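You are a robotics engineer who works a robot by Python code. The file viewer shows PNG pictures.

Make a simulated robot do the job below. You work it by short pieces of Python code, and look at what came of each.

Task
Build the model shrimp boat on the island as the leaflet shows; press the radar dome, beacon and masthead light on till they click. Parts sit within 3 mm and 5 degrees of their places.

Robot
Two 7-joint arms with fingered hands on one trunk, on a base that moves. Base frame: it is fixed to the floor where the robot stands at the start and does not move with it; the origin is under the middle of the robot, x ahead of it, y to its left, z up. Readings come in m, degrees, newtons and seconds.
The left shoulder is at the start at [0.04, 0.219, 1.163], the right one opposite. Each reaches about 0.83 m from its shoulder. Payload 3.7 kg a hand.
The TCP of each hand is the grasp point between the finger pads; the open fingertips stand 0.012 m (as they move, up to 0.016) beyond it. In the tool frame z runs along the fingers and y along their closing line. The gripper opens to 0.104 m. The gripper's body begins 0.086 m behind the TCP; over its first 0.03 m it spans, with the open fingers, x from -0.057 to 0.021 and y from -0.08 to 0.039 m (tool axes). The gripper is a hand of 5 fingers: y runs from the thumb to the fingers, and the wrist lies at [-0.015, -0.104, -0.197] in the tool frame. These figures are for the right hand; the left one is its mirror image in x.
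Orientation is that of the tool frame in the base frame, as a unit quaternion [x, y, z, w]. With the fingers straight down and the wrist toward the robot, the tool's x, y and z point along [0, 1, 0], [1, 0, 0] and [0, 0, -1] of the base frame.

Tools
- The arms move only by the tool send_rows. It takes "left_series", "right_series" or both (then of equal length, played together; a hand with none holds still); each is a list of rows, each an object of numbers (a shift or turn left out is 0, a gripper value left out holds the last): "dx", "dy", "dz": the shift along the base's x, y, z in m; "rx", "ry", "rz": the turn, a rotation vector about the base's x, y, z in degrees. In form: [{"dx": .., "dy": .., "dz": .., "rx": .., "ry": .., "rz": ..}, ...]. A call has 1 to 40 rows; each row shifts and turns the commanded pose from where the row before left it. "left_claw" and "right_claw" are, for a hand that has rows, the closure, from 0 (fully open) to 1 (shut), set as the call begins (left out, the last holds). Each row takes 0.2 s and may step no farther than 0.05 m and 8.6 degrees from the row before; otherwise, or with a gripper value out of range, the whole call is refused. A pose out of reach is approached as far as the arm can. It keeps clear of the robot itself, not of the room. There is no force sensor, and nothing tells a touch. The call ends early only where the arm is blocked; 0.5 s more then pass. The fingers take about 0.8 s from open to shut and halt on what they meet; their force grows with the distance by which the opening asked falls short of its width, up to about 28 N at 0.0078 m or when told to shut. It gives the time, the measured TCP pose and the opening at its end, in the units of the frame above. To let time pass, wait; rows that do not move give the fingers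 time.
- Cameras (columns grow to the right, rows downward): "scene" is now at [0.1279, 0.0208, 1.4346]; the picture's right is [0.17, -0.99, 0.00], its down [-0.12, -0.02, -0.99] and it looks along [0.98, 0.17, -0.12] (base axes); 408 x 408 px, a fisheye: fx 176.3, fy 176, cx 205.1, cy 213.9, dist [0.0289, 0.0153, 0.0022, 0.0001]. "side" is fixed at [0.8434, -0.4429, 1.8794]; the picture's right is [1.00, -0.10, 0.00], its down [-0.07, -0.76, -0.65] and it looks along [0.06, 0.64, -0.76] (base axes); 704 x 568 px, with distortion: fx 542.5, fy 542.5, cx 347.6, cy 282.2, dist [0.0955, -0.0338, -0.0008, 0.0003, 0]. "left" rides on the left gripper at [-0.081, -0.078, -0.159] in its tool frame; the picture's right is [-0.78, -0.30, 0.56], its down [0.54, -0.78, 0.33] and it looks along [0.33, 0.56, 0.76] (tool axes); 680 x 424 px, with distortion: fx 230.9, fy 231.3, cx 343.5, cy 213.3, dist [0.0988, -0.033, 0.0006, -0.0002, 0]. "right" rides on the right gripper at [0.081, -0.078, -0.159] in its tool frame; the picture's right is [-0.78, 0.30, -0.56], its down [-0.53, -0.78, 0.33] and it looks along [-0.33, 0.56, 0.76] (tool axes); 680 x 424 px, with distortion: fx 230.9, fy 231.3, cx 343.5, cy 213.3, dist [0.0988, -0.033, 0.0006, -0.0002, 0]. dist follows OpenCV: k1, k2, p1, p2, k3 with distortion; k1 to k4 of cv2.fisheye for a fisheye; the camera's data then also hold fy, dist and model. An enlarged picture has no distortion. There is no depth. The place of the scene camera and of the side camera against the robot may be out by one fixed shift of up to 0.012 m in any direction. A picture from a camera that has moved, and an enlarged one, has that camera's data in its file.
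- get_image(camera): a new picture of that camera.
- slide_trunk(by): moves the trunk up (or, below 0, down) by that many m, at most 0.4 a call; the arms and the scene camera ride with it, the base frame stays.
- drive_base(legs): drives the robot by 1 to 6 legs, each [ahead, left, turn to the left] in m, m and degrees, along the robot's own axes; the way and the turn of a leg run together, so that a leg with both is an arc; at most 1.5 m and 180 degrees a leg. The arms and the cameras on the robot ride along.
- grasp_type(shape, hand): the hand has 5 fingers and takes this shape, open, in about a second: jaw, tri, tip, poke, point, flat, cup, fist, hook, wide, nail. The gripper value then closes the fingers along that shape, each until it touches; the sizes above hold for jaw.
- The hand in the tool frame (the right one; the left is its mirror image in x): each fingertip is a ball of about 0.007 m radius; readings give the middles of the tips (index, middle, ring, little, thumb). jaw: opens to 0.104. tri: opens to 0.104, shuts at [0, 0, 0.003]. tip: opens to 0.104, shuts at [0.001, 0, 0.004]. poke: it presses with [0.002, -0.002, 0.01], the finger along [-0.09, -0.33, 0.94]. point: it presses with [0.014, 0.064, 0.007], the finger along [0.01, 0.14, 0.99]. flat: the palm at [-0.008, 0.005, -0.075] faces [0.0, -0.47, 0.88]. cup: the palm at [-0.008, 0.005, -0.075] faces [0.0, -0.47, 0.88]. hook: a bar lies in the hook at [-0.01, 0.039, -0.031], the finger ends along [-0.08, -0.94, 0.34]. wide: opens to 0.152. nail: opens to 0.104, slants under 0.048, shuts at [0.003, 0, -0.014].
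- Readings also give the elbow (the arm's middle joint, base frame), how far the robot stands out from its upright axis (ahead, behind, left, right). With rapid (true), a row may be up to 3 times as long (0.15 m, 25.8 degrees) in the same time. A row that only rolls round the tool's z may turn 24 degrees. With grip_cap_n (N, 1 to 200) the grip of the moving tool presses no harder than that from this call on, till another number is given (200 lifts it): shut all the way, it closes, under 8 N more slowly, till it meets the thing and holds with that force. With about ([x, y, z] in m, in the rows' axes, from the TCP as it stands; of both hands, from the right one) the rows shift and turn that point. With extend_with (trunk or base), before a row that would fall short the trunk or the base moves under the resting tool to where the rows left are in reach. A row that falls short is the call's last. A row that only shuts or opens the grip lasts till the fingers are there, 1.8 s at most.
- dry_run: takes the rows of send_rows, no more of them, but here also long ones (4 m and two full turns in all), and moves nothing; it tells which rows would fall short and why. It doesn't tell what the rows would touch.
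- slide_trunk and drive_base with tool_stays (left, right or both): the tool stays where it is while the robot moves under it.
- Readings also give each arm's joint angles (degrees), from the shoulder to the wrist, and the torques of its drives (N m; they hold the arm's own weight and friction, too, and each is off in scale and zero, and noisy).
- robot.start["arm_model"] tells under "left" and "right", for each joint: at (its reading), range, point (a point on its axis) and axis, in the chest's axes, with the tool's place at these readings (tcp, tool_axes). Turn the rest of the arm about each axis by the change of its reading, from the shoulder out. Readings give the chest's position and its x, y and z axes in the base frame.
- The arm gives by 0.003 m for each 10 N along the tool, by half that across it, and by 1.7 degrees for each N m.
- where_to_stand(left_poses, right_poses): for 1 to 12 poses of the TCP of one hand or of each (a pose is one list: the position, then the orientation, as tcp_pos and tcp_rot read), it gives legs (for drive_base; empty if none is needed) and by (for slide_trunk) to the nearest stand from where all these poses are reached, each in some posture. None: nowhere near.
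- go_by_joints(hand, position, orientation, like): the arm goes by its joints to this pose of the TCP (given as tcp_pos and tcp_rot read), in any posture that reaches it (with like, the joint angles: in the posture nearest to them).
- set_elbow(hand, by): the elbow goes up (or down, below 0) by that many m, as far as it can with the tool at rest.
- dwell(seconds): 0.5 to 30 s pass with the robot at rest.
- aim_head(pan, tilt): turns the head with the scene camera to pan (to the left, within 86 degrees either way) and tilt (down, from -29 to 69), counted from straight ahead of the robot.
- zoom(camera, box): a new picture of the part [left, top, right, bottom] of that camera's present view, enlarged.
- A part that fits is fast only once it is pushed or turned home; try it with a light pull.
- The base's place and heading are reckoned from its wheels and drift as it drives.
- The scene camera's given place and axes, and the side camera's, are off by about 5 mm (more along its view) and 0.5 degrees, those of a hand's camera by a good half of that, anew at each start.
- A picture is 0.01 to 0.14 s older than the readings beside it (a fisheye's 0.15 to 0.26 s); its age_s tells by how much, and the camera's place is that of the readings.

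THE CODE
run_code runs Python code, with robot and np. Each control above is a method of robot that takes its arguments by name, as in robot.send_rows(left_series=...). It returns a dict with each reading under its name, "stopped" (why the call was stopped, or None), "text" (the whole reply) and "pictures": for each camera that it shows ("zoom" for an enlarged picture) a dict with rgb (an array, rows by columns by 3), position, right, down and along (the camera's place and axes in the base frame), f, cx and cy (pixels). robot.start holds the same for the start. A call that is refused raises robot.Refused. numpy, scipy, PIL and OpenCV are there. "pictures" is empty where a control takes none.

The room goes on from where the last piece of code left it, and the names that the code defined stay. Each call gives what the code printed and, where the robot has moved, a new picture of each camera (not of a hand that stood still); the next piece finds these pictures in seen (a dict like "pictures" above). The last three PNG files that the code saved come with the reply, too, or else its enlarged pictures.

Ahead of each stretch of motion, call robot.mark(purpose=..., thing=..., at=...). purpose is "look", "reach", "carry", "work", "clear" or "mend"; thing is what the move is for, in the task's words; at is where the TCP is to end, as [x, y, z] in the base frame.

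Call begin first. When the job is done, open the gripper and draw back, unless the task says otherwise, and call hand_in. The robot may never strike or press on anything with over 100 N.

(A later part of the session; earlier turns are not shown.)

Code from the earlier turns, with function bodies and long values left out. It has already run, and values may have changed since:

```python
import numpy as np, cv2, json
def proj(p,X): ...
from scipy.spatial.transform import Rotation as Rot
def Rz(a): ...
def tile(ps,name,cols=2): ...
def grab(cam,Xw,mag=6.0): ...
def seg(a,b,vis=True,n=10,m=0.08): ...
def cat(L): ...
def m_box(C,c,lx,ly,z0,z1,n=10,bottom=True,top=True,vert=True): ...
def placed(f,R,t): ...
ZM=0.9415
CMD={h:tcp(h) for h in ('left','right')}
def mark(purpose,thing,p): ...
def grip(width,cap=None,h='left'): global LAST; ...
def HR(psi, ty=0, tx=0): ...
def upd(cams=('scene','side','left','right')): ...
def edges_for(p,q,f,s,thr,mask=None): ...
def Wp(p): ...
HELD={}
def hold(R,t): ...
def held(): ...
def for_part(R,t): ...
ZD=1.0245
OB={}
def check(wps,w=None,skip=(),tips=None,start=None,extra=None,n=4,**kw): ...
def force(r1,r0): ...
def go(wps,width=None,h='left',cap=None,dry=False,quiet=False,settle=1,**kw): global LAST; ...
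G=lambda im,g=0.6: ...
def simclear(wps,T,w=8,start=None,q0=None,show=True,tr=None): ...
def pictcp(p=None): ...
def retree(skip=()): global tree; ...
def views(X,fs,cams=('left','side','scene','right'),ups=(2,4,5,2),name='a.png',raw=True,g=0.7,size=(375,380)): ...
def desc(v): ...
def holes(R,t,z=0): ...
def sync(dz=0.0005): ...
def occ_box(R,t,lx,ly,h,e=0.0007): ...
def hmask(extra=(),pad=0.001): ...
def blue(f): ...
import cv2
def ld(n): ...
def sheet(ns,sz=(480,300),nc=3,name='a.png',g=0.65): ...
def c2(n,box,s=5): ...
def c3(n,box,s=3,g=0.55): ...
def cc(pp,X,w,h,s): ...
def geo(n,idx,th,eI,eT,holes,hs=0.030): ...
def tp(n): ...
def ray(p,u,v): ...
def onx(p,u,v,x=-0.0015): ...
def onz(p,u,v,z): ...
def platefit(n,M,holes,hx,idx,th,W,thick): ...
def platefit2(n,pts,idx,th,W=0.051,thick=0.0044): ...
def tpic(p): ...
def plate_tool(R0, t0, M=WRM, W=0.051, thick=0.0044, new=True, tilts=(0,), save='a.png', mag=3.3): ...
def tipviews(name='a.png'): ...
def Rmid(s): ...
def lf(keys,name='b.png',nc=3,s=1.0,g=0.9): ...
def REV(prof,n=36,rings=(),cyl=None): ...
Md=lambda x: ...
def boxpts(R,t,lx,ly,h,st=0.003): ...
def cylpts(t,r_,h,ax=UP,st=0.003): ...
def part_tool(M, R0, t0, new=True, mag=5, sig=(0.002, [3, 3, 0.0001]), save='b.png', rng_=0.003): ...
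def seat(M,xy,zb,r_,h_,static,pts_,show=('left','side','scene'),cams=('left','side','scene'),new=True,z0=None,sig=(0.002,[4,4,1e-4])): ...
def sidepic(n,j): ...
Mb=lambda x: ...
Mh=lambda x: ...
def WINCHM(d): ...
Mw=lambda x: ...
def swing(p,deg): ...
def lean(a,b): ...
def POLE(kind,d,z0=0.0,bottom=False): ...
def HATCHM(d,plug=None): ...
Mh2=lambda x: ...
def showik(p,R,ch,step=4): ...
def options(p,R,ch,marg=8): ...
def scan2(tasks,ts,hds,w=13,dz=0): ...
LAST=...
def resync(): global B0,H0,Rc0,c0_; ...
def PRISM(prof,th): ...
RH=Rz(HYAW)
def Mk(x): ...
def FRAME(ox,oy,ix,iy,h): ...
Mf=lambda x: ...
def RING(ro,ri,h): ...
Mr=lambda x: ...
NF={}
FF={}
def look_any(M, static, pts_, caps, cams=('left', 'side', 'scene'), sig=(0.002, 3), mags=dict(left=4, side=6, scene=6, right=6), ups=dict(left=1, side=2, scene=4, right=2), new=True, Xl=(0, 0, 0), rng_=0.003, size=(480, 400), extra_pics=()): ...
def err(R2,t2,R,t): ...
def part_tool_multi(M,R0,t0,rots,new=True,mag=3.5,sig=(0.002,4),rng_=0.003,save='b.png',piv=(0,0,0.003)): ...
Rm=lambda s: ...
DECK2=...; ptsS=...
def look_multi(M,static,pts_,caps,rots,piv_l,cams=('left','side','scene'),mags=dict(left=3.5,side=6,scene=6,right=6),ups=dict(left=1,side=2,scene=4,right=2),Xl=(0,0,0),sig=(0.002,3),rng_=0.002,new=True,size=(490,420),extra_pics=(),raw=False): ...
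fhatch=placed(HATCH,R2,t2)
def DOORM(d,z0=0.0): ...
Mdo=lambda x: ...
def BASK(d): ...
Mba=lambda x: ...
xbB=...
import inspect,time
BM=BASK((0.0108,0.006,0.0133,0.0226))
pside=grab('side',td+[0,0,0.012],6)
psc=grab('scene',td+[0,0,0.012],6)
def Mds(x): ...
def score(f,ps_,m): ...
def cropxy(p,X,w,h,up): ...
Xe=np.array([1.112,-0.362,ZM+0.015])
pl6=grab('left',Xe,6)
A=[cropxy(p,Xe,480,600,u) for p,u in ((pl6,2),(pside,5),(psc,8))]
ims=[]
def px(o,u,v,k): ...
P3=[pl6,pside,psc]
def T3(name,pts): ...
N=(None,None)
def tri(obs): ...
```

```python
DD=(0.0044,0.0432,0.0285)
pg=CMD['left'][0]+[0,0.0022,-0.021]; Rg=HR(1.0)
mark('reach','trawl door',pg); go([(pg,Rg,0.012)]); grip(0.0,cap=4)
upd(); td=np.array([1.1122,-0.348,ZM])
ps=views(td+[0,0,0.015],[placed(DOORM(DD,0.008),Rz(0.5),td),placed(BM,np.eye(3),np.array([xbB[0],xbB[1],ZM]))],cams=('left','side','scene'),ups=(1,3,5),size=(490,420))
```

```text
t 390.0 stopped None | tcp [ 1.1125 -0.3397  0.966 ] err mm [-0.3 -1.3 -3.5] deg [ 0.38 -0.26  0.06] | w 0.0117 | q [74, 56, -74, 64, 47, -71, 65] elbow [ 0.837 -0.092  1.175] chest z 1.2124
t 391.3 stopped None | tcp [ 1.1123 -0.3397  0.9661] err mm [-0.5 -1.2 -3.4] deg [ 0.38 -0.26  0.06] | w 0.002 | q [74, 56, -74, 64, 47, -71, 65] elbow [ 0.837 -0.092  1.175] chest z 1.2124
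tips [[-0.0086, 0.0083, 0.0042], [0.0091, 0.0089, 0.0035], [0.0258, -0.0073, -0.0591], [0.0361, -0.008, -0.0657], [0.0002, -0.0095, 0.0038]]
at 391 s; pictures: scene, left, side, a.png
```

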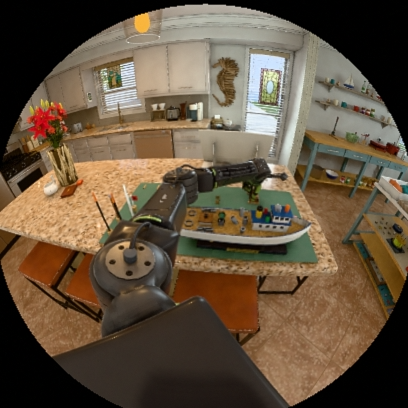

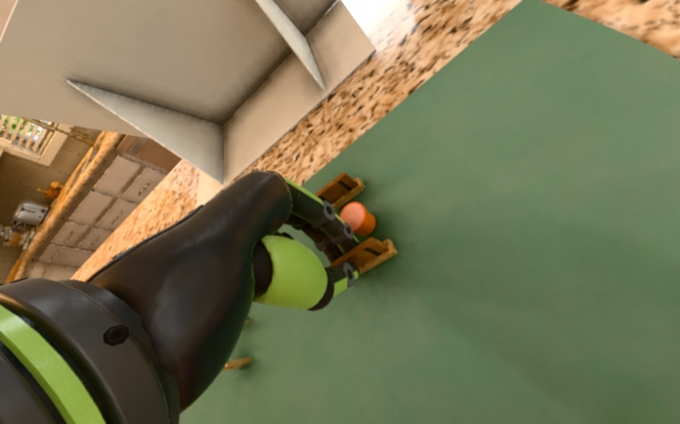

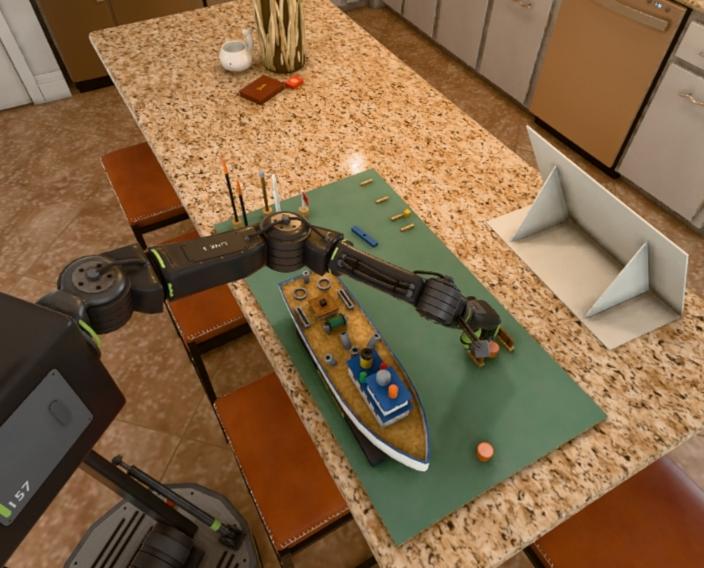

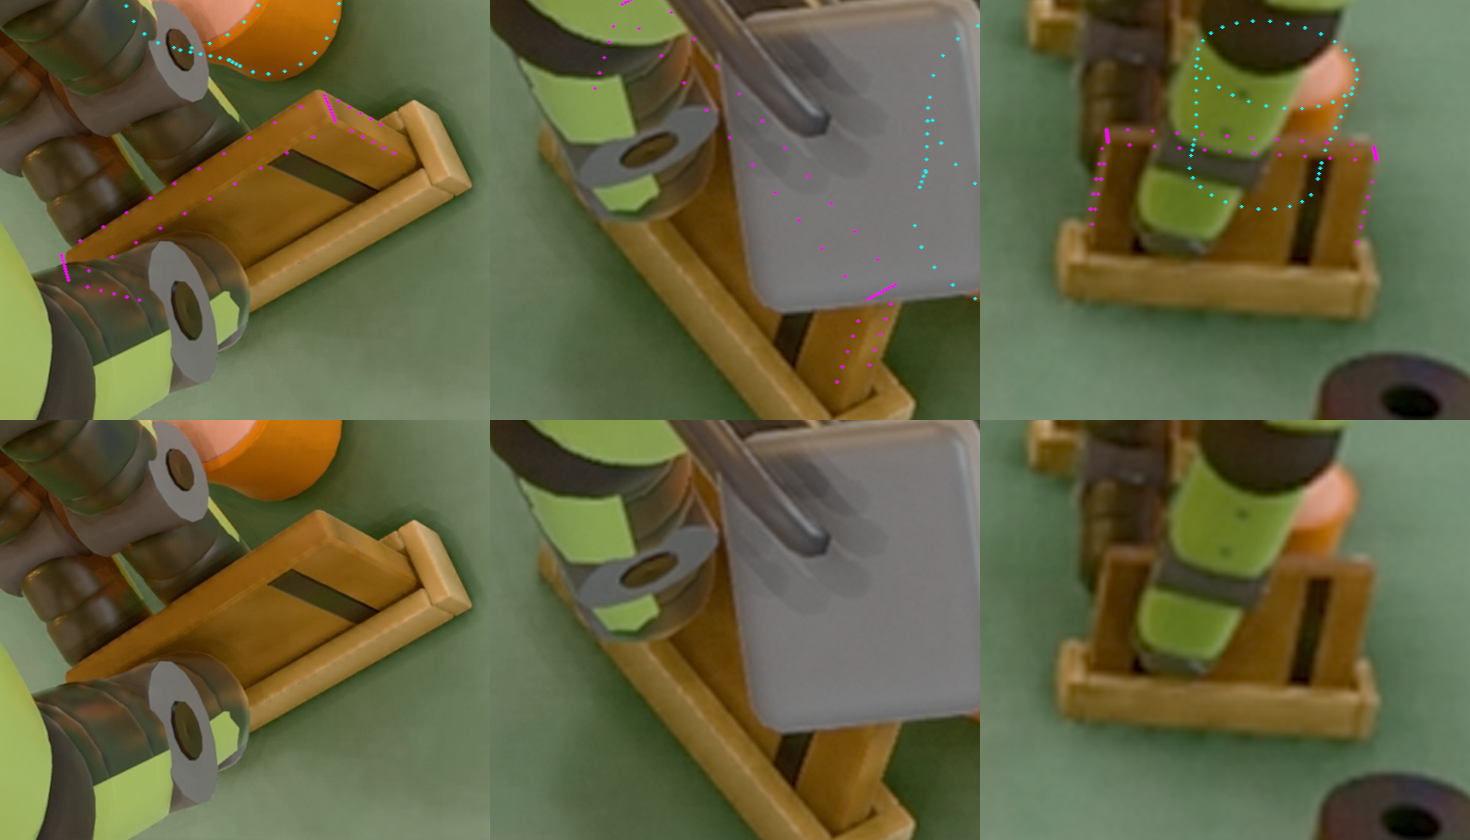

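```python
def DOOR2(d=DD,z0=0.0,ys=(0.0111,0.0148)):
    th,L,h=d
    def g(C):
        Ls=[m_box(C,(0,0),th,L,z0,h,12,bottom=(z0==0))]
        for sx in (1,-1):
            vis=C[0]*sx>th/2
            for y in ys:
                for s in (1,-1): Ls.append(seg((sx*th/2,s*y,max(z0,0.001)+0.001),(sx*th/2,s*y,h-0.002),vis,8))
        return cat(Ls)
    return g
DM=DOOR2()
pc,Rc_=pictcp(); td=np.array([1.1122,-0.3476,ZM]); hold(Rz(0.8),td-(pc-CMD['left'][0])*[0,0,1]); print(HELD['t'])
tS=np.array([NF['slotP'][0],NF['slotP'][1],ZD]); pH,RHh=for_part(RH,tS+[0,0,0.0086+0.008]); p0,R0=CMD['left']
wps=[(p0+[0,0,0.016],R0,0.008),(p0+[0,0,0.05],R0,0.03),(np.array([1.03,-0.25,1.085]),RHh),(pH+[0.012,-0.008,0.022],RHh),(pH,RHh,0.015)]
OB.pop('door1'); retree(); T=np.array(LAST['left_fingertips'])
ex=[(HELD['t']+HELD['R']@np.array([0,-0.02,0.002]),HELD['t']+HELD['R']@np.array([0,0.02,0.002]),0.003)]
simclear(wps,T); check(wps,tips=T,extra=ex,skip=('door1_stand',)); ok=go(wps,dry=True)
```

```text
[-0.0092 -0.0007  0.0258]
14 rows (hand,caps,forearm,table,joint): [(6, 1, 74, 113, 44), (8, 1, 77, 119, 43), (16, 1, 84, 131, 42), (36, 1, 97, 152, 39), (66, 1, 106, 174, 35), (95, 1, 117, 193, 32), (96, 11, 103, 211, 29), (78, 11, 83, 224, 26), (60, 11, 69, 228, 26), (46, 11, 69, 229, 26), (41, 11, 81, 228, 21), (33, 1, 91, 220, 17), (24, 1, 94, 211, 16), (21, 1, 95, 208, 15)]
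  end q [79, 104, -73, 128, 60, -84, 76] elbow [0.725 0.139 1.244] wrist [ 0.82  -0.138  1.264]
  clearances mm (pose/36,capsule): [('basB', 5, 0, 1), ('slotP', 7, 35, 18), ('rim', 10, 35, 18), ('deck', 16, 35, 18)]
14 every row is in reach
at 391 s; pictures: scene, side
```

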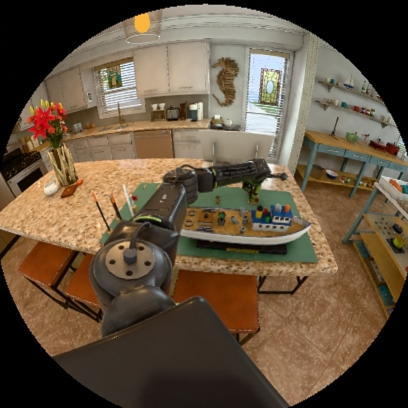

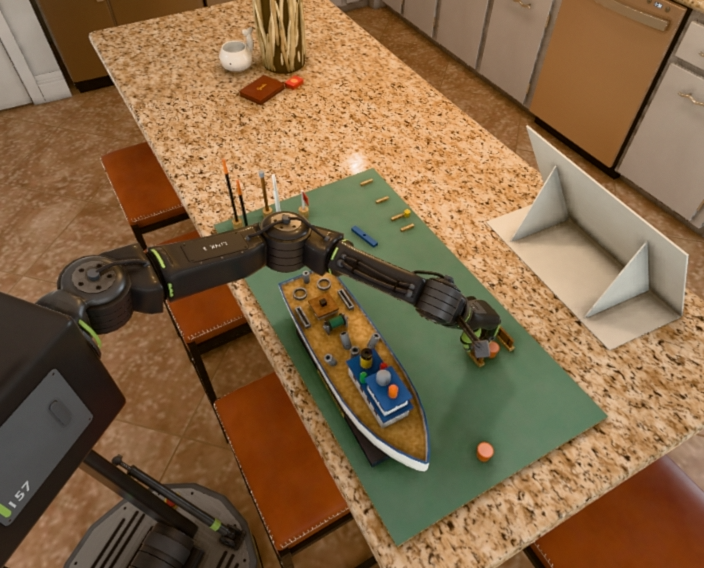

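```python
mark('carry','trawl door',pH-[0,0,0.0166]); go(wps)
capsD=[((0,y,z),(0,y+0.001,z),0.004) for y in np.linspace(-0.019,0.019,7) for z in (0.003,0.009,0.015,0.021,0.026)]
ptsP=[(0.925,-0.2,1.03),(0.90,-0.105,1.03),(0.88,-0.24,1.04)]
print(ptsS)
R2,t2=look_any(DM,DECK2,ptsP,capsD,Xl=(0,0,0.004),sig=(0.002,3),mags=dict(left=4,side=6,scene=6,right=6),ups=dict(left=1,side=2,scene=4,right=2)); err(R2,t2,RH,tS)
```

```text
t 395.1 stopped None | tcp [ 0.9235 -0.152   1.0648] err mm [-2.1 -0.1 -2.1] deg [ 0.24 -0.08  0.41] | w 0.0005 | q [78, 105, -72, 129, 61, -84, 76] elbow [0.727 0.135 1.243] chest z 1.2152
[(0.879, -0.1, 1.03), (0.85, -0.24, 1.04)]
  reg ('left', 122) inl 973/1093 things seemed off by [-1.4  0.   0.7] rot [-0.02 -0.06  0.09]
  reg ('scene', 122) inl 2494/2783 things seemed off by [-1.  -0.1  0.3] rot [0.   0.04 0.03]
  fit: [('left', 51, 62, 0.13), ('side', 67, 84, 0.18), ('scene', 55, 91, 0.43)]
  pose [ 0.9245 -0.1601  1.0383] moved [-0.4  0.9 -2.8] [-1.31  2.42 -1.14] | yaw -1.55 up [2.43 1.28]
  off by mm [-0.4  0.9 13.8] deg [-1.3  2.4 -1.1]
at 395 s; pictures: scene, left, side, a.png
```

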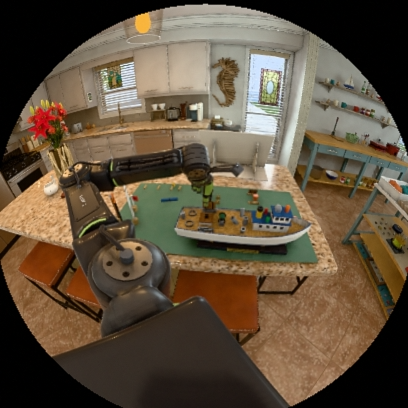

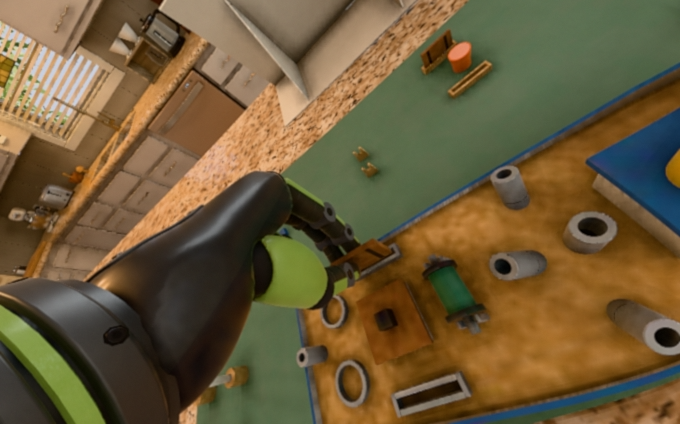

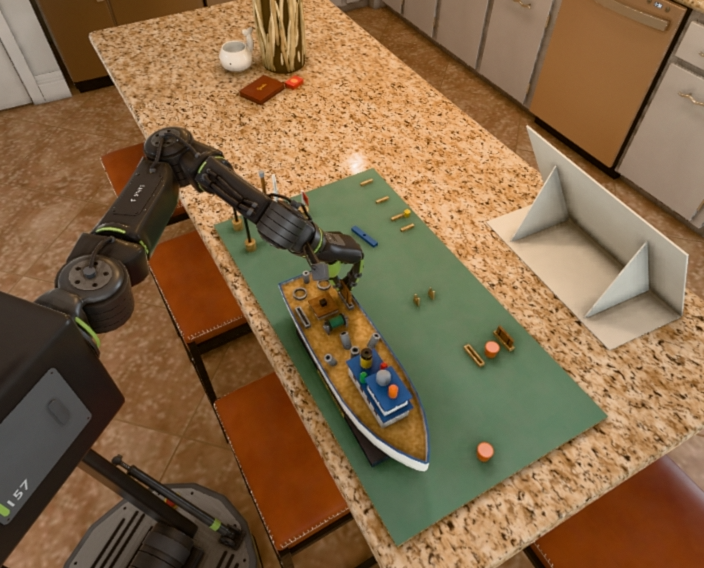

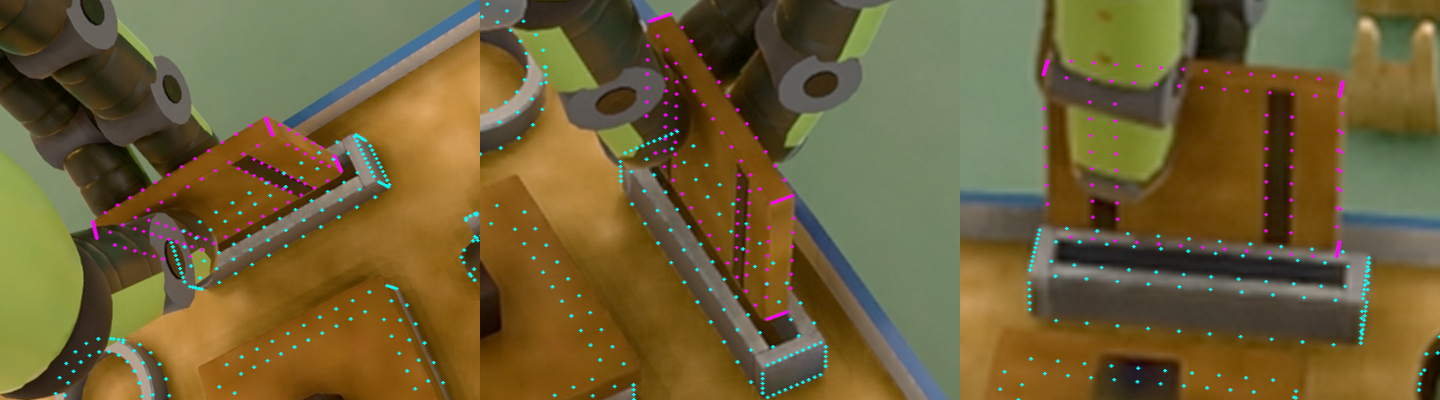

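```python
DECK3=[g for g in DECK2 if g is not FF['coam']]+[fhatch]; print(len(DECK2),len(DECK3))
hold(R2,t2); p1,R1=for_part(RH,tS+[0,0,0.0086+0.0028]); go([(p1,R1,0.004)])
R2,t2=look_any(DM,DECK3,ptsP,capsD,Xl=(0,0,0.004),sig=(0.001,1.5),rng_=0.002); err(R2,t2,RH,tS)
```

```text
12 12
t 395.8 stopped None | tcp [ 0.9231 -0.1556  1.062 ] err mm [-1.6 -2.2 -2.8] deg [ 0.11  0.22 -0.15] | w 0.0005 | q [77, 104, -72, 130, 57, -85, 79] elbow [0.732 0.13  1.242] chest z 1.2152
  reg ('left', 123) inl 1011/1192 things seemed off by [-0.3  0.8 -0.2] rot [-0.13  0.02 -0.05]
  reg ('scene', 123) inl 2582/2853 things seemed off by [-1.1 -0.4  0.3] rot [0.03 0.04 0.06]
  fit: [('left', 51, 58, 0.13), ('side', 53, 75, 0.1), ('scene', 76, 82, 0.2)]
  pose [ 0.9253 -0.1616  1.0325] moved [ 0.4 -0.6 -3.4] [-0.2   0.8  -0.43] | yaw -0.81 up [0.8  0.19]
  off by mm [ 0.4 -0.6  8. ] deg [-0.2  0.8 -0.4]
at 396 s; pictures: scene, left, side, a.png
```

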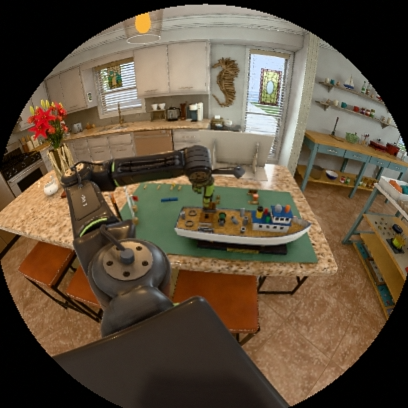

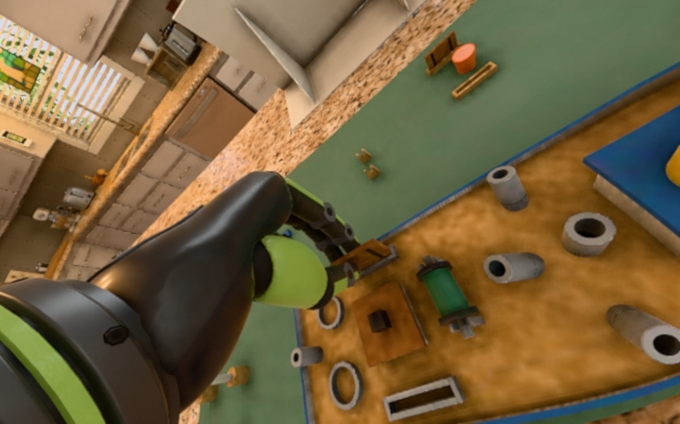

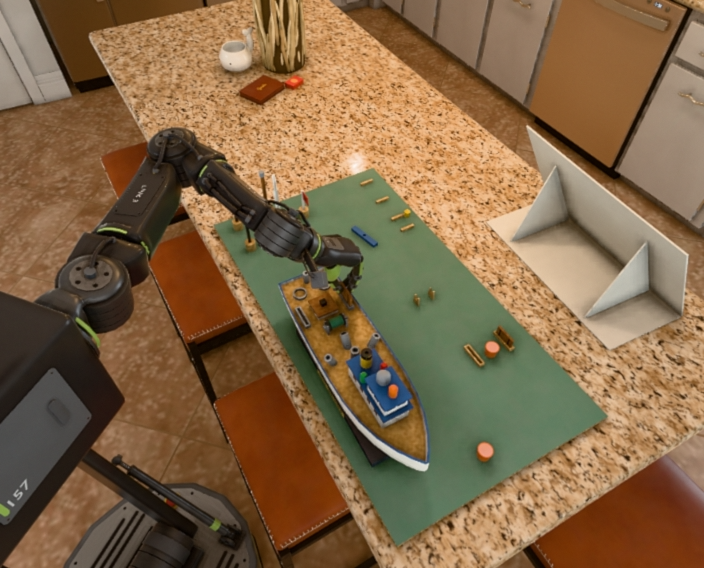

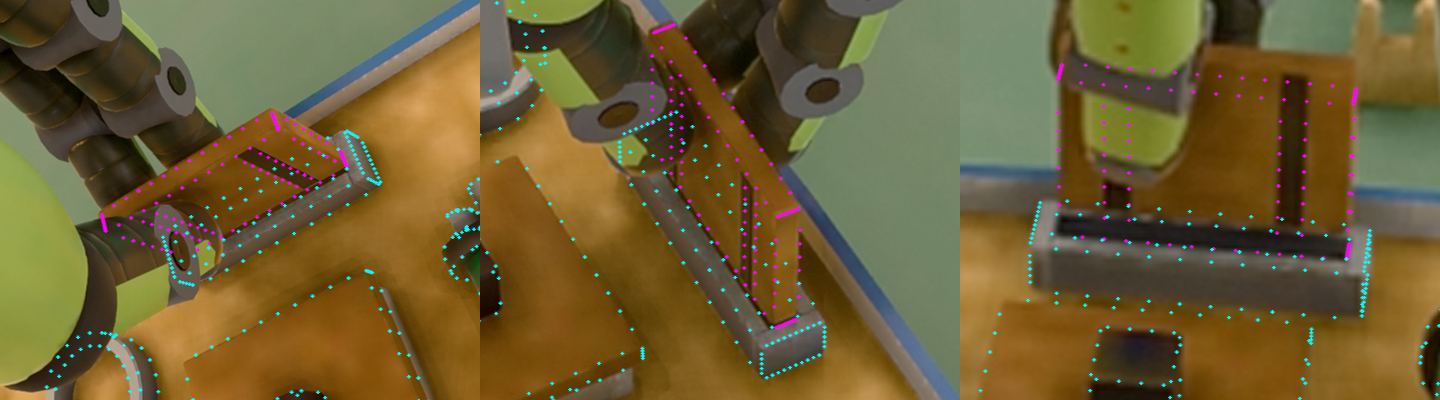

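```python
R2,t2=look_any(DM,DECK3,ptsP,capsD,Xl=(0,0,0.004),sig=(0.001,1.5),rng_=0.0012,new=False); err(R2,t2,RH,tS)
```

```text
reg ('left', 123) inl 1024/1204 things seemed off by [-0.3  0.8 -0.2] rot [-0.13  0.03 -0.04]
  reg ('scene', 123) inl 2602/2862 things seemed off by [-1.3 -0.4  0.5] rot [0.04 0.04 0.04]
  fit: [('left', 54, 68, 0.14), ('side', 81, 87, 0.12), ('scene', 34, 83, 0.85)]
  pose [ 0.9243 -0.1626  1.035 ] moved [-0.6 -1.5 -0.9] [-0.52  1.11 -0.11] | yaw -0.49 up [1.11 0.52]
  off by mm [-0.6 -1.5 10.5] deg [-0.5  1.1 -0.1]
at 396 s; pictures: a.png
```

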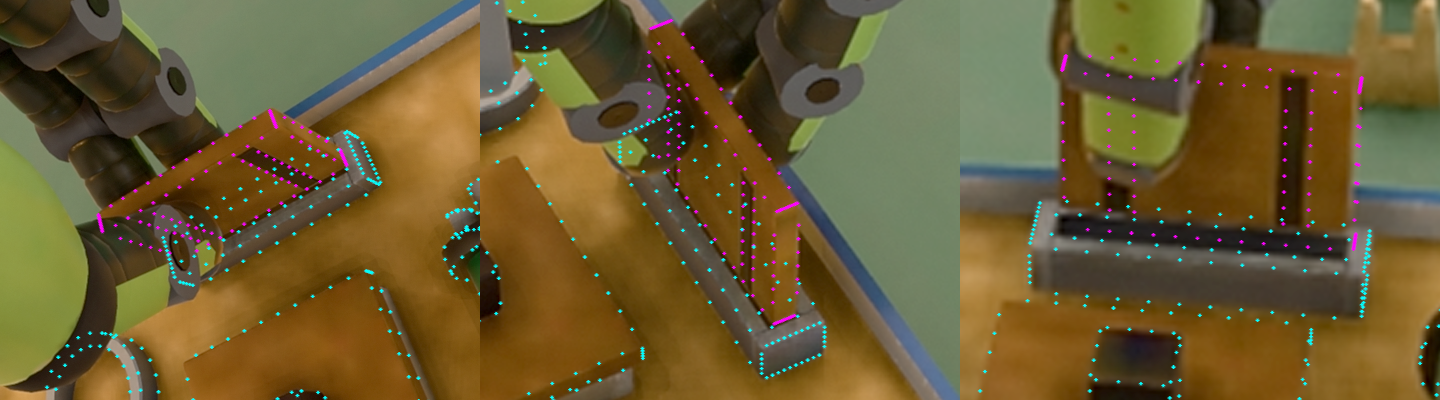

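```python
Xe=tS+[0,-0.015,0.018]
P3=[grab('left',Xe,6),grab('side',Xe,6),grab('scene',Xe,6)]
A=[cropxy(p,Xe,480,600,u) for p,u in zip(P3,(2,4,6))]
ims=[]
for im,o in A:
    im=np.ascontiguousarray(im)
    for k in range(0,600,100):
        cv2.line(im,(0,k),(8,k),(255,255,255),1); cv2.line(im,(k,0),(k,8),(255,255,255),1)
    ims.append(im)
tile(ims,'a.png',3); print([o for im,o in A]); print(Wp(P3[2])['position'],Wp(P3[1])['position'],Wp(P3[0])['position'])
```

```text
[(222, 62, 2), (291, 209, 4), (161, 155, 6)]
[ 0.448  -0.2107  1.419 ] [ 0.6161 -0.7455  1.8695] [ 0.8448 -0.2402  1.2101]
at 396 s; pictures: a.png
```

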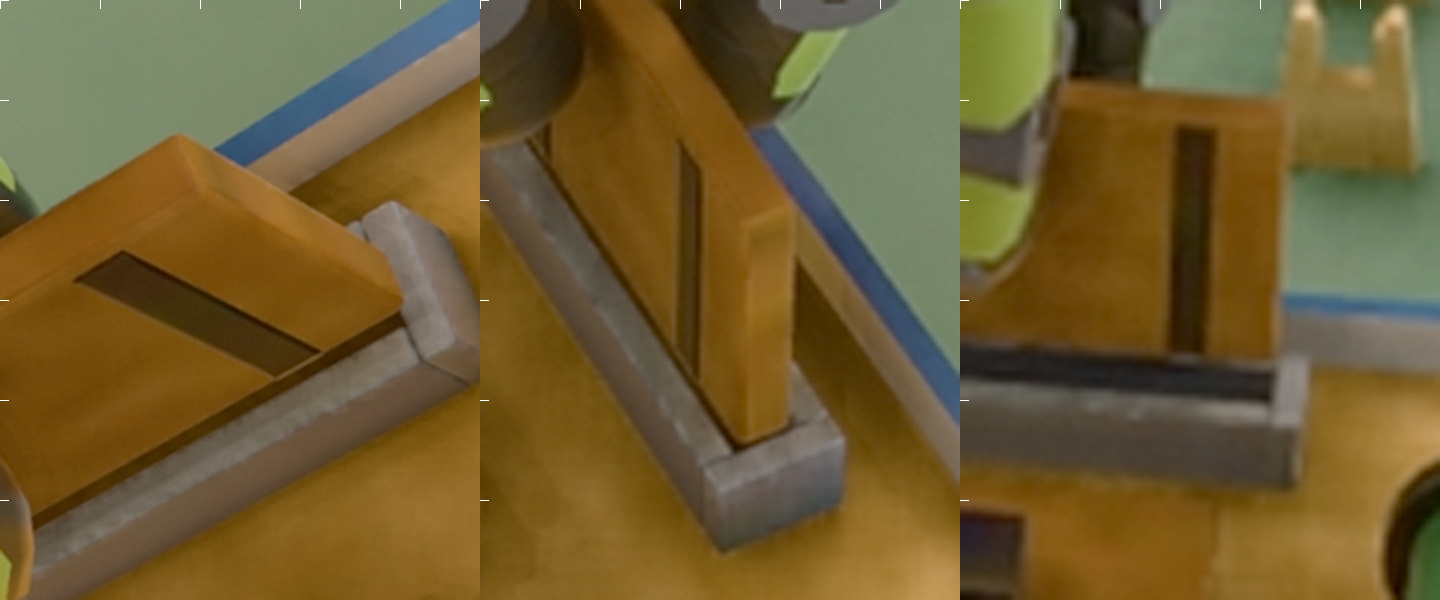

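```python
print([(p['cam'],p.get('age_s')) for p in P3],[k for k in P3[0] if k!='rgb'])
def T3(name,pts,ref=(0,0,0)):
    X,e=tri([(Wp(P3[k]),px(A[k][1],u,v,k)) for k,(u,v) in enumerate(pts) if u is not None]); print(name,(1000*(X-ref)).round(1),(1000*np.array(e)).round(1)); return X
T3('door near bottom',[(406,304),(745,448),N],tS); T3('door near top',[(203,184),(749,226),N],tS); T3('door far top',[(177,132),(793,204),N],tS)
T3('slot near top corner',[(425,360),(704,466),N],tS); T3('slot far top corner',[(392,199),(846,438),N],tS)
T3('door near bottom (side, scene)',[N,(745,448),(1280,361)],tS);T3('door near top (side, scene)',[N,(749,226),(1286,124)],tS); T3('slot inner near',[N,(735,455),(1273,402)],tS)
```

```text
[('left', 0.048), ('side', 0.052), ('scene', 0.253)] ['position', 'right', 'down', 'along', 'f', 'cx', 'cy', 'age_s', 'cam', 'st', 'vid']
door near bottom [ -2.6 -23.2  10.1] [0.1 0.1]
door near top [ -2.7 -24.2  40.2] [0.1 0.1]
door far top [  1.4 -23.8  40.1] [0.1 0.1]
slot near top corner [ -6.  -22.3   8.6] [0.1 0.1]
slot far top corner [  5.9 -24.6   7.8] [0. 0.]
door near bottom (side, scene) [ -2.7 -23.6  12.7] [1.3 1.3]
door near top (side, scene) [ -2.2 -23.2  41.1] [1.5 1.5]
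slot inner near [ -3.1 -22.4   8.8] [0.1 0.1]
at 396 s; pictures: none, as the robot has not moved
```

```python
DD=(0.0044,0.0432,0.0295); DM=DOOR2(DD)
hold(R2,t2); p1,R1=for_part(Rot.from_rotvec(np.radians([0,0.5,0])).as_matrix()@RH,tS+[-0.0001,-0.0001,0.0105]); go([(p1,R1,0.004)],settle=2)
R2,t2=look_any(DM,DECK3,ptsP,capsD,Xl=(0,0,0.004),sig=(0.001,1.5),rng_=0.0012); err(R2,t2,RH,tS)
```

```text
t 396.5 stopped None | tcp [ 0.9234 -0.1541  1.0629] err mm [-1.4 -1.8 -1.8] deg [ 0.27 -0.24 -0.25] | w 0.0005 | q [76, 104, -72, 131, 56, -86, 79] elbow [0.732 0.13  1.242] chest z 1.2152
  reg ('left', 124) inl 984/1163 things seemed off by [-1.3 -0.1  0.5] rot [-0.21  0.03  0.05]
  reg ('scene', 124) inl 2568/2853 things seemed off by [-1.  -0.4  0.3] rot [0.03 0.05 0.05]
  fit: [('left', 58, 70, 0.18), ('side', 65, 82, 0.14), ('scene', 73, 89, 0.2)]
  pose [ 0.9239 -0.1618  1.0336] moved [-0.9 -0.7 -1.4] [0.27 1.4  1.52] | yaw 1.14 up [ 1.9  -0.24]
  off by mm [-1.  -0.8  9.1] deg [0.3 1.9 1.5]
at 397 s; pictures: scene, side, a.png
```

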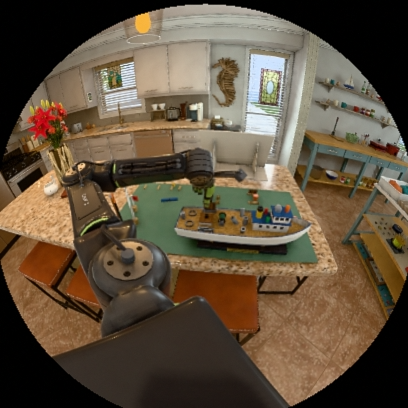

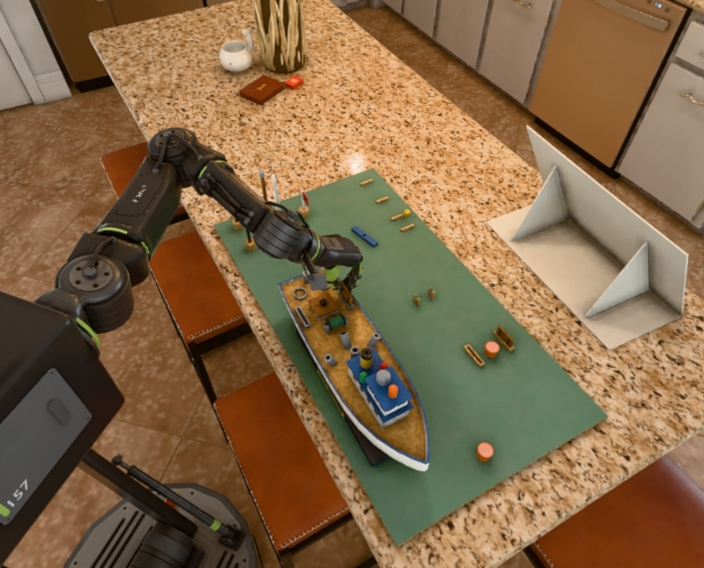

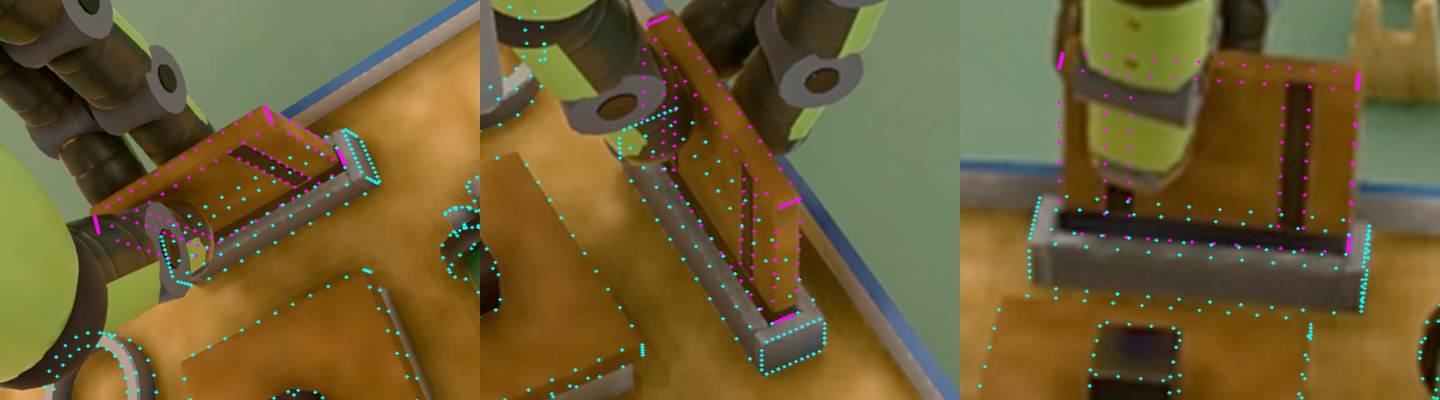

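```python
DM1=DOOR2(DD,0.003)
R2,t2=look_any(DM1,DECK3,ptsP,capsD,Xl=(0,0,0.004),sig=(0.001,1.5),rng_=0.0012,new=False); err(R2,t2,RH,tS)
def corners(Xe,ups=(2,4,6),cams=('left','side','scene'),name='b.png',fs=None):
    global P3,A
    P3=[grab(c,Xe,6) for c in cams]; A=[cropxy(p,Xe,480,600,u) for p,u in zip(P3,ups)]; ims=[]
    for p,(im,o) in zip(P3,A):
        im=np.ascontiguousarray(im)
        for k in range(0,600,100):
            cv2.line(im,(0,k),(8,k),(255,255,255),1); cv2.line(im,(k,0),(k,8),(255,255,255),1)
        for k,f in enumerate(fs or []):
            q=Wp(p); P,T_,v=f(q['position'])
            for u in np.atleast_2d(proj(q,P[v])): cv2.circle(im,(int(((u[0]-o[0]+.5)*o[2]-.5)*16),int(((u[1]-o[1]+.5)*o[2]-.5)*16)),18,((255,0,255),(0,255,255))[k%2],-1,cv2.LINE_AA,4)
        ims.append(im)
    tile(ims,name,len(ims))
corners(Xe,fs=[placed(DM,R2,t2),FF['slotP']])
```

```text
reg ('left', 124) inl 1024/1183 things seemed off by [-1.2 -0.1  0.4] rot [-0.19  0.03  0.05]
  reg ('scene', 124) inl 2576/2849 things seemed off by [-1.2 -0.4  0.4] rot [0.04 0.05 0.04]
  fit: [('left', 45, 52, 0.1), ('side', 54, 61, 0.12), ('scene', 54, 63, 0.26)]
  pose [ 0.9245 -0.1622  1.0352] moved [-0.3 -1.1  0.2] [-0.51  0.34 -0.22] | yaw -0.60 up [0.84 0.5 ]
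  off by mm [-0.4 -1.2 10.7] deg [-0.5  0.8 -0.2]
at 397 s; pictures: a.png, b.png
```

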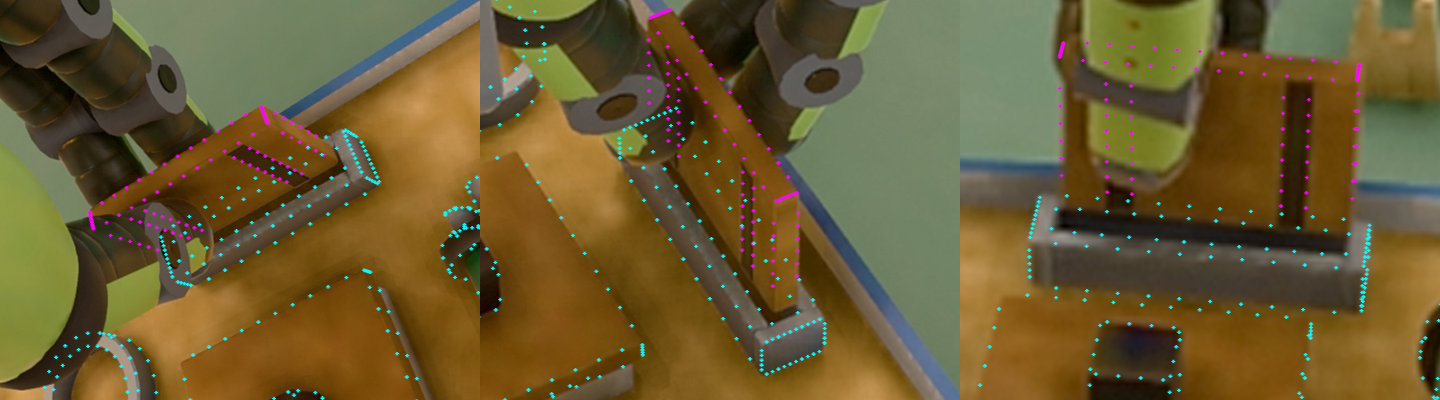

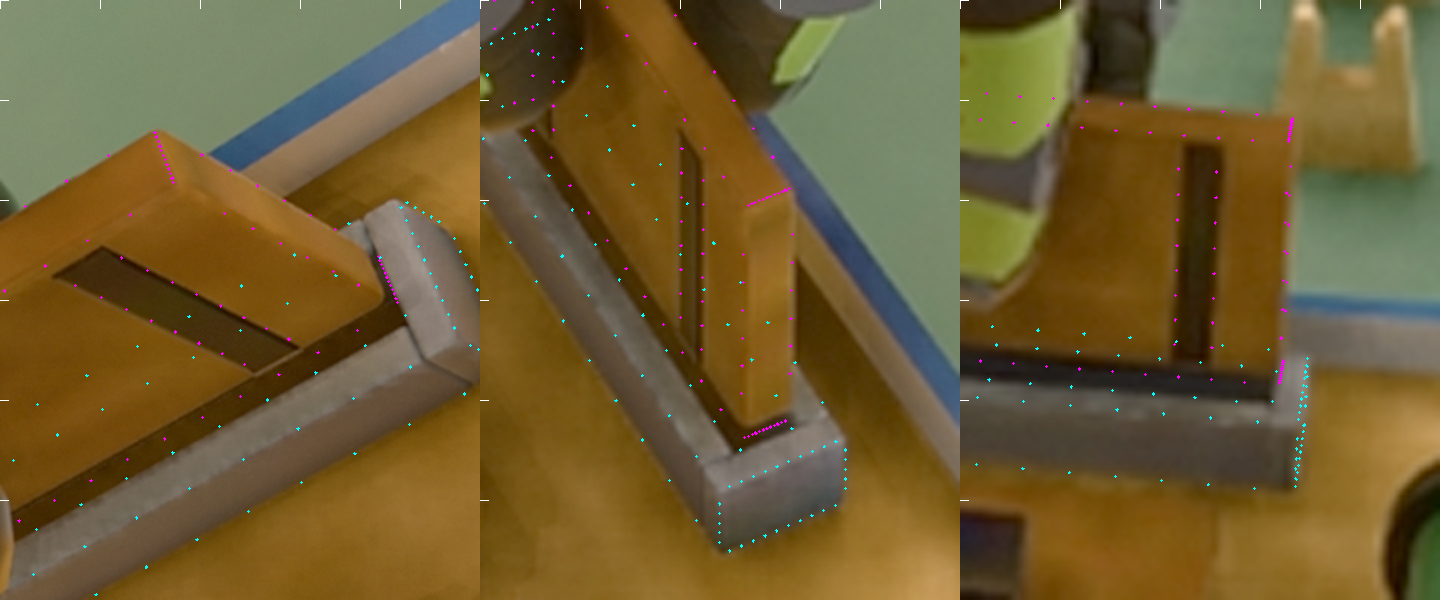

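```python
T3('door near bottom',[(386,302),(745,429),N],tS); T3('door near top',[(180,184),(749,209),N],tS); T3('door far top',[(154,128),(794,188),N],tS)
T3('slot near top corner',[(425,358),(704,466),N],tS); T3('slot inner',[(407,327),(735,455),N],tS)
DD=(0.0044,0.0430,0.0285); DM=DOOR2(DD); DM1=DOOR2(DD,0.003)
HELD['t']=HELD['t']+HELD['R']@np.array([0,0,0.0015])
R2,t2=look_any(DM,DECK3,ptsP,capsD,cams=('left','side'),Xl=(0,0,0.004),sig=(0.001,1.5),rng_=0.001,new=False); err(R2,t2,RH,tS)
```

```text
door near bottom [ -2.  -22.   10.8] [0. 0.]
door near top [ -2.  -22.6  39.9] [0.1 0.1]
door far top [  2.2 -22.5  40. ] [0. 0.]
slot near top corner [ -5.8 -22.1   8.5] [0. 0.]
slot inner [ -2.6 -21.4   7. ] [0. 0.]
  reg ('left', 124) inl 1033/1194 things seemed off by [-1.2 -0.1  0.4] rot [-0.19  0.03  0.05]
  fit: [('left', 66, 72, 0.09), ('side', 79, 85, 0.09)]
  pose [ 0.9248 -0.1619  1.0361] moved [ 0.  -0.8 -0.4] [ 0.12 -0.12 -0.22] | yaw -0.60 up [ 0.38 -0.12]
  off by mm [-0.  -0.9 11.6] deg [ 0.1  0.4 -0.2]
at 397 s; pictures: a.png
```

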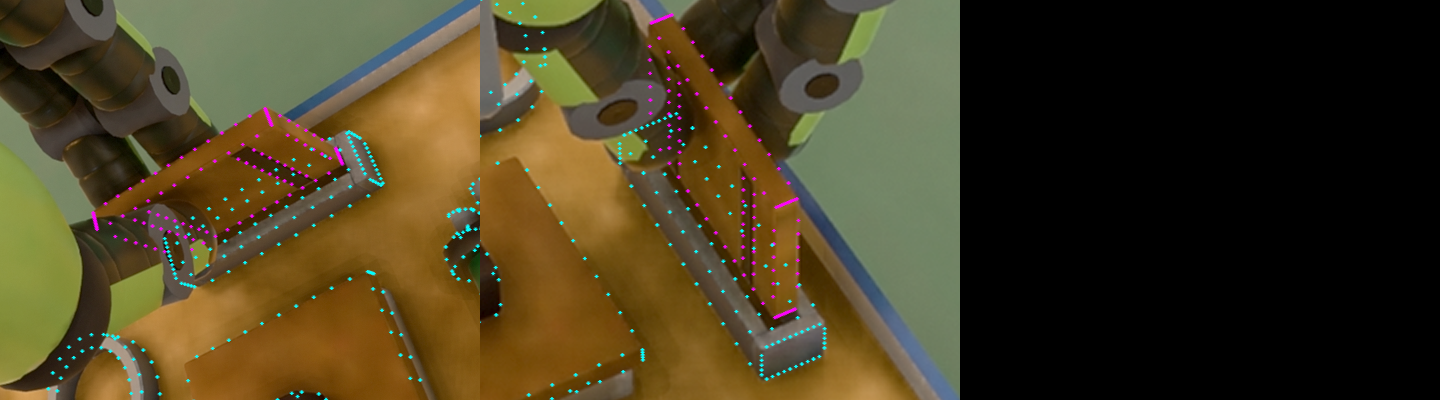

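```python
hold(R2,t2); r_h=LAST; Rq=held()[0]
pa,Ra=for_part(Rq,tS+[0,-0.0001,0.0095]); pb,Rb=for_part(Rq,tS+[0,-0.0001,0.0005])
go([(pa,Ra,0.002),(pb,Rb,0.003)],settle=2); force(LAST,r_h)
R2,t2=look_any(DOOR2(DD,0.009),DECK3,ptsP,capsD,cams=('left','side','scene'),Xl=(0,0,0.012),sig=(0.001,1.5),rng_=0.0015); err(R2,t2,RH,tS)
```

```text
t 398.4 stopped None | tcp [ 0.9234 -0.1524  1.0536] err mm [-1.4 -0.9 -0. ] deg [ 0.36 -0.17 -0.25] | w 0.0004 | q [75, 104, -73, 131, 54, -84, 80] elbow [0.73  0.128 1.245] chest z 1.2152
  dtorque [ 0.07 -0.84 -0.31  0.82  0.25  0.34  0.03] force on hand ~ [1.4 1.7 0.5]
  reg ('left', 125) inl 899/1053 things seemed off by [-1.2 -0.   0.2] rot [-0.03  0.05  0.05]
  reg ('scene', 125) inl 2507/2789 things seemed off by [-0.9 -0.   0.2] rot [0.02 0.04 0.04]
  fit: [('left', 29, 36, 0.18), ('side', 45, 59, 0.19), ('scene', 52, 64, 0.33)]
  pose [ 0.925  -0.1604  1.028 ] moved [0.1 0.7 3. ] [-4.73 -1.04 -0.36] | yaw -0.95 up [-0.64  4.6 ]
  off by mm [0.1 0.6 3.5] deg [-4.6 -0.7 -0.6]
at 398 s; pictures: scene, left, side, a.png
```

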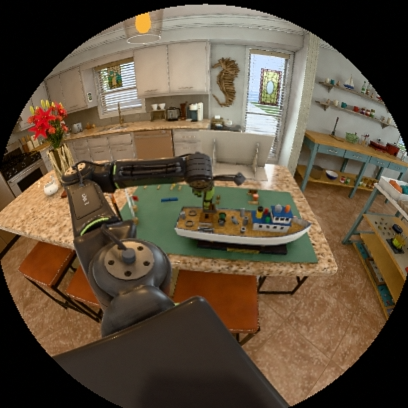

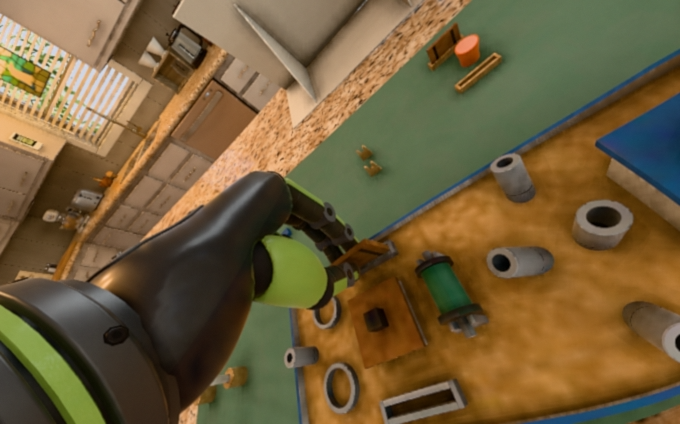

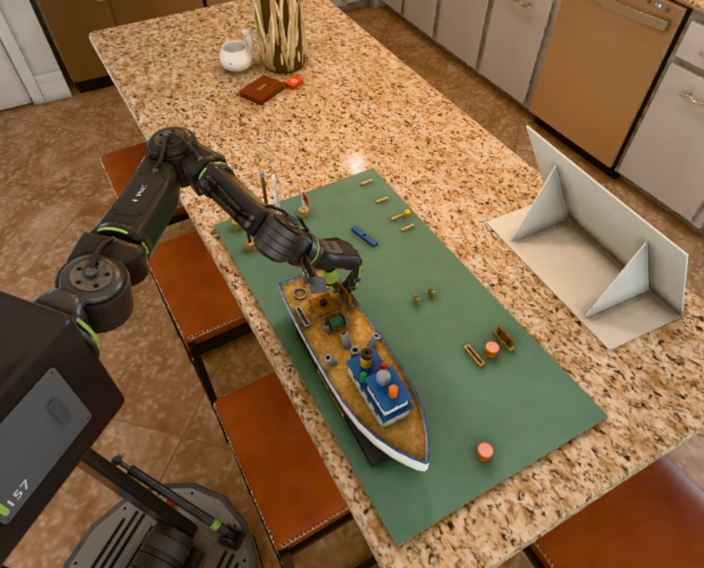

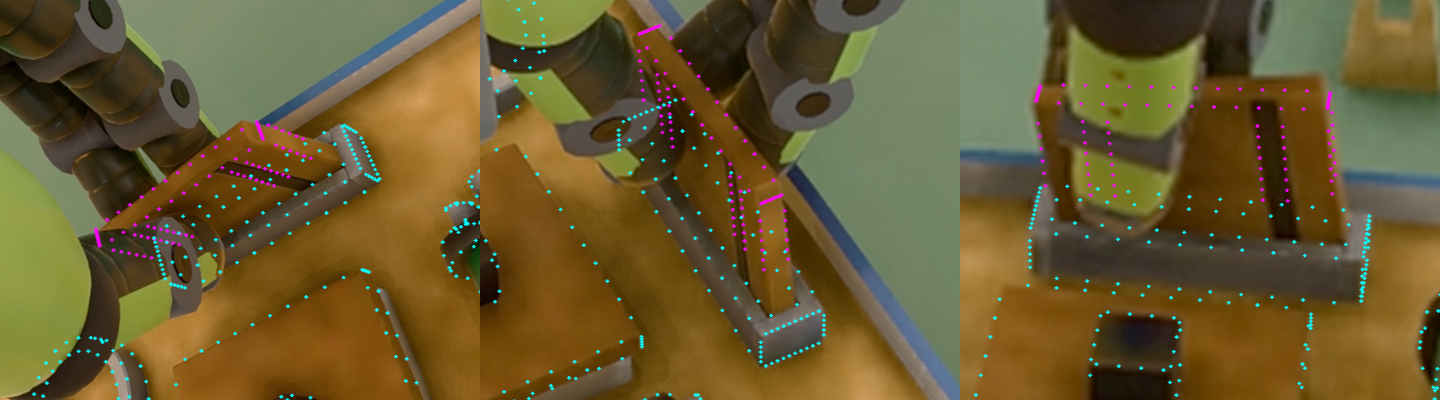

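```python
hold(R2,t2)
R2,t2=look_multi(DOOR2(DD,0.007),DECK3,ptsP,capsD,[(0,0,0),(-2,0,0),(-4,0,0),(-6,0,0)],(0,0.009,0.02),Xl=(0,0,0.012),sig=(0.0015,2),rng_=0.002,new=False); err(R2,t2,RH,tS)
for nm,P in dict(fwd=(0,-0.0215,0),aft=(0,0.0215,0)).items(): print(nm,(1000*(t2+R2@np.array(P)-tS)).round(1))
corners(Xe)
```

```text
reg ('left', 125) inl 958/1111 things seemed off by [-1.2 -0.   0.2] rot [-0.03  0.04  0.05]
  reg ('scene', 125) inl 2470/2769 things seemed off by [-1.  -0.1  0.2] rot [0.01 0.04 0.04]
Traceback (most recent call last):
  File "code294", line 2, in <module>
    R2,t2=look_multi(DOOR2(DD,0.007),DECK3,ptsP,capsD,[(0,0,0),(-2,0,0),(-4,0,0),(-6,0,0)],(0,0.009,0.02),Xl=(0,0,0.012),sig=(0.0015,2),rng_=0.002,new=False); err(R2,t2,RH,tS)
          ~~~~~~~~~~^^^^^^^^^^^^^^^^^^^^^^^^^^^^^^^^^^^^^^^^^^^^^^^^^^^^^^^^^^^^^^^^^^^^^^^^^^^^^^^^^^^^^^^^^^^^^^^^^^^^^^^^^^^^^^^^^^^^^^^^^^^^^^^^^^^^^^^^^
  File "code266", line 8, in look_multi
    R2,t2=fitmulti(M,R1,t1,ps+more,rots=rots,piv=t1+R1@np.array(piv_l),mask=m,sig=sig,rng_=rng_)
          ~~~~~~~~^^^^^^^^^^^^^^^^^^^^^^^^^^^^^^^^^^^^^^^^^^^^^^^^^^^^^^^^^^^^^^^^^^^^^^^^^^^^^^
  File "code65", line 20, in fitmulti
    R2,t2=fitpose(f,dR@R,tt_,pics,quiet=True,**k); out.append((score(pics,placed(f,R2,t2),k.get('mask')),R2,t2))
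                                                               ~~~~~^^^^^^^^^^^^^^^^^^^^^^^^^^^^^^^^^^^^
  File "code279", line 5, in score
    for p in ps_:
             ^^^
TypeError: 'function' object is not iterable
at 398 s; pictures: 1956_zoom.png, 1957_zoom.png, 1958_zoom.png
```

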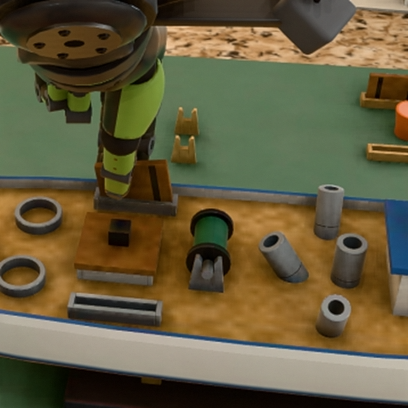

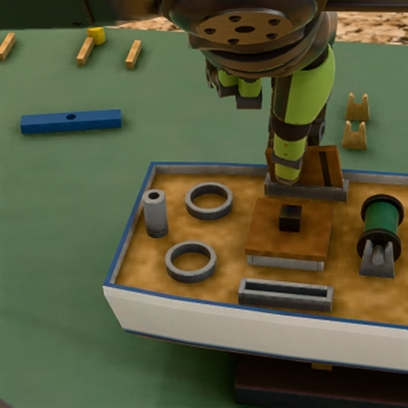

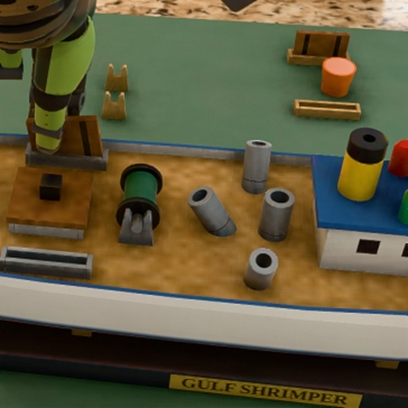

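```python
def score(pics,f,mask=None):
    s=0
    for p in pics:
        E=edges_for(p,Wp(p),f,0.5,0.012,mask)
        if E is None or not len(E[0]): continue
        d=np.abs(((np.atleast_2d(proj(Wp(p),E[0]))-E[1])*E[2]).sum(1))*E[3]/np.maximum(0.15,0.6*E[3]); s+=float(np.exp(-d**2/2).sum())
    return s
R2,t2=look_multi(DOOR2(DD,0.007),DECK3,ptsP,capsD,[(0,0,0),(-2,0,0),(-4,0,0),(-6,0,0)],(0,0.009,0.02),Xl=(0,0,0.012),sig=(0.0015,2),rng_=0.002,new=False); err(R2,t2,RH,tS)
for nm,P in dict(fwd=(0,-0.0215,0),aft=(0,0.0215,0)).items(): print(nm,(1000*(t2+R2@np.array(P)-tS)).round(1))
corners(Xe)
```

```text
  reg ('left', 125) inl 957/1110 things seemed off by [-1.2 -0.   0.2] rot [-0.03  0.05  0.05]
  reg ('scene', 125) inl 2474/2772 things seemed off by [-1.  -0.1  0.3] rot [0.01 0.04 0.04]
  scores [112.96, 112.82, 124.34, 125.26]
  fit: [('left', 46, 53, 0.11), ('side', 60, 70, 0.14), ('scene', 65, 68, 0.25)]
  pose [ 0.9244 -0.1622  1.0297] moved [-0.  0. -0.] [ 0.06  0.03 -0.01] | yaw -0.66 up [-0.34 10.04]
  off by mm [-0.4 -1.2  5.2] deg [-10.1  -0.4  -0.3]
fwd [ -0.7 -22.4   9. ]
aft [-0.2 20.   1.4]
at 398 s; pictures: a.png, b.png
```

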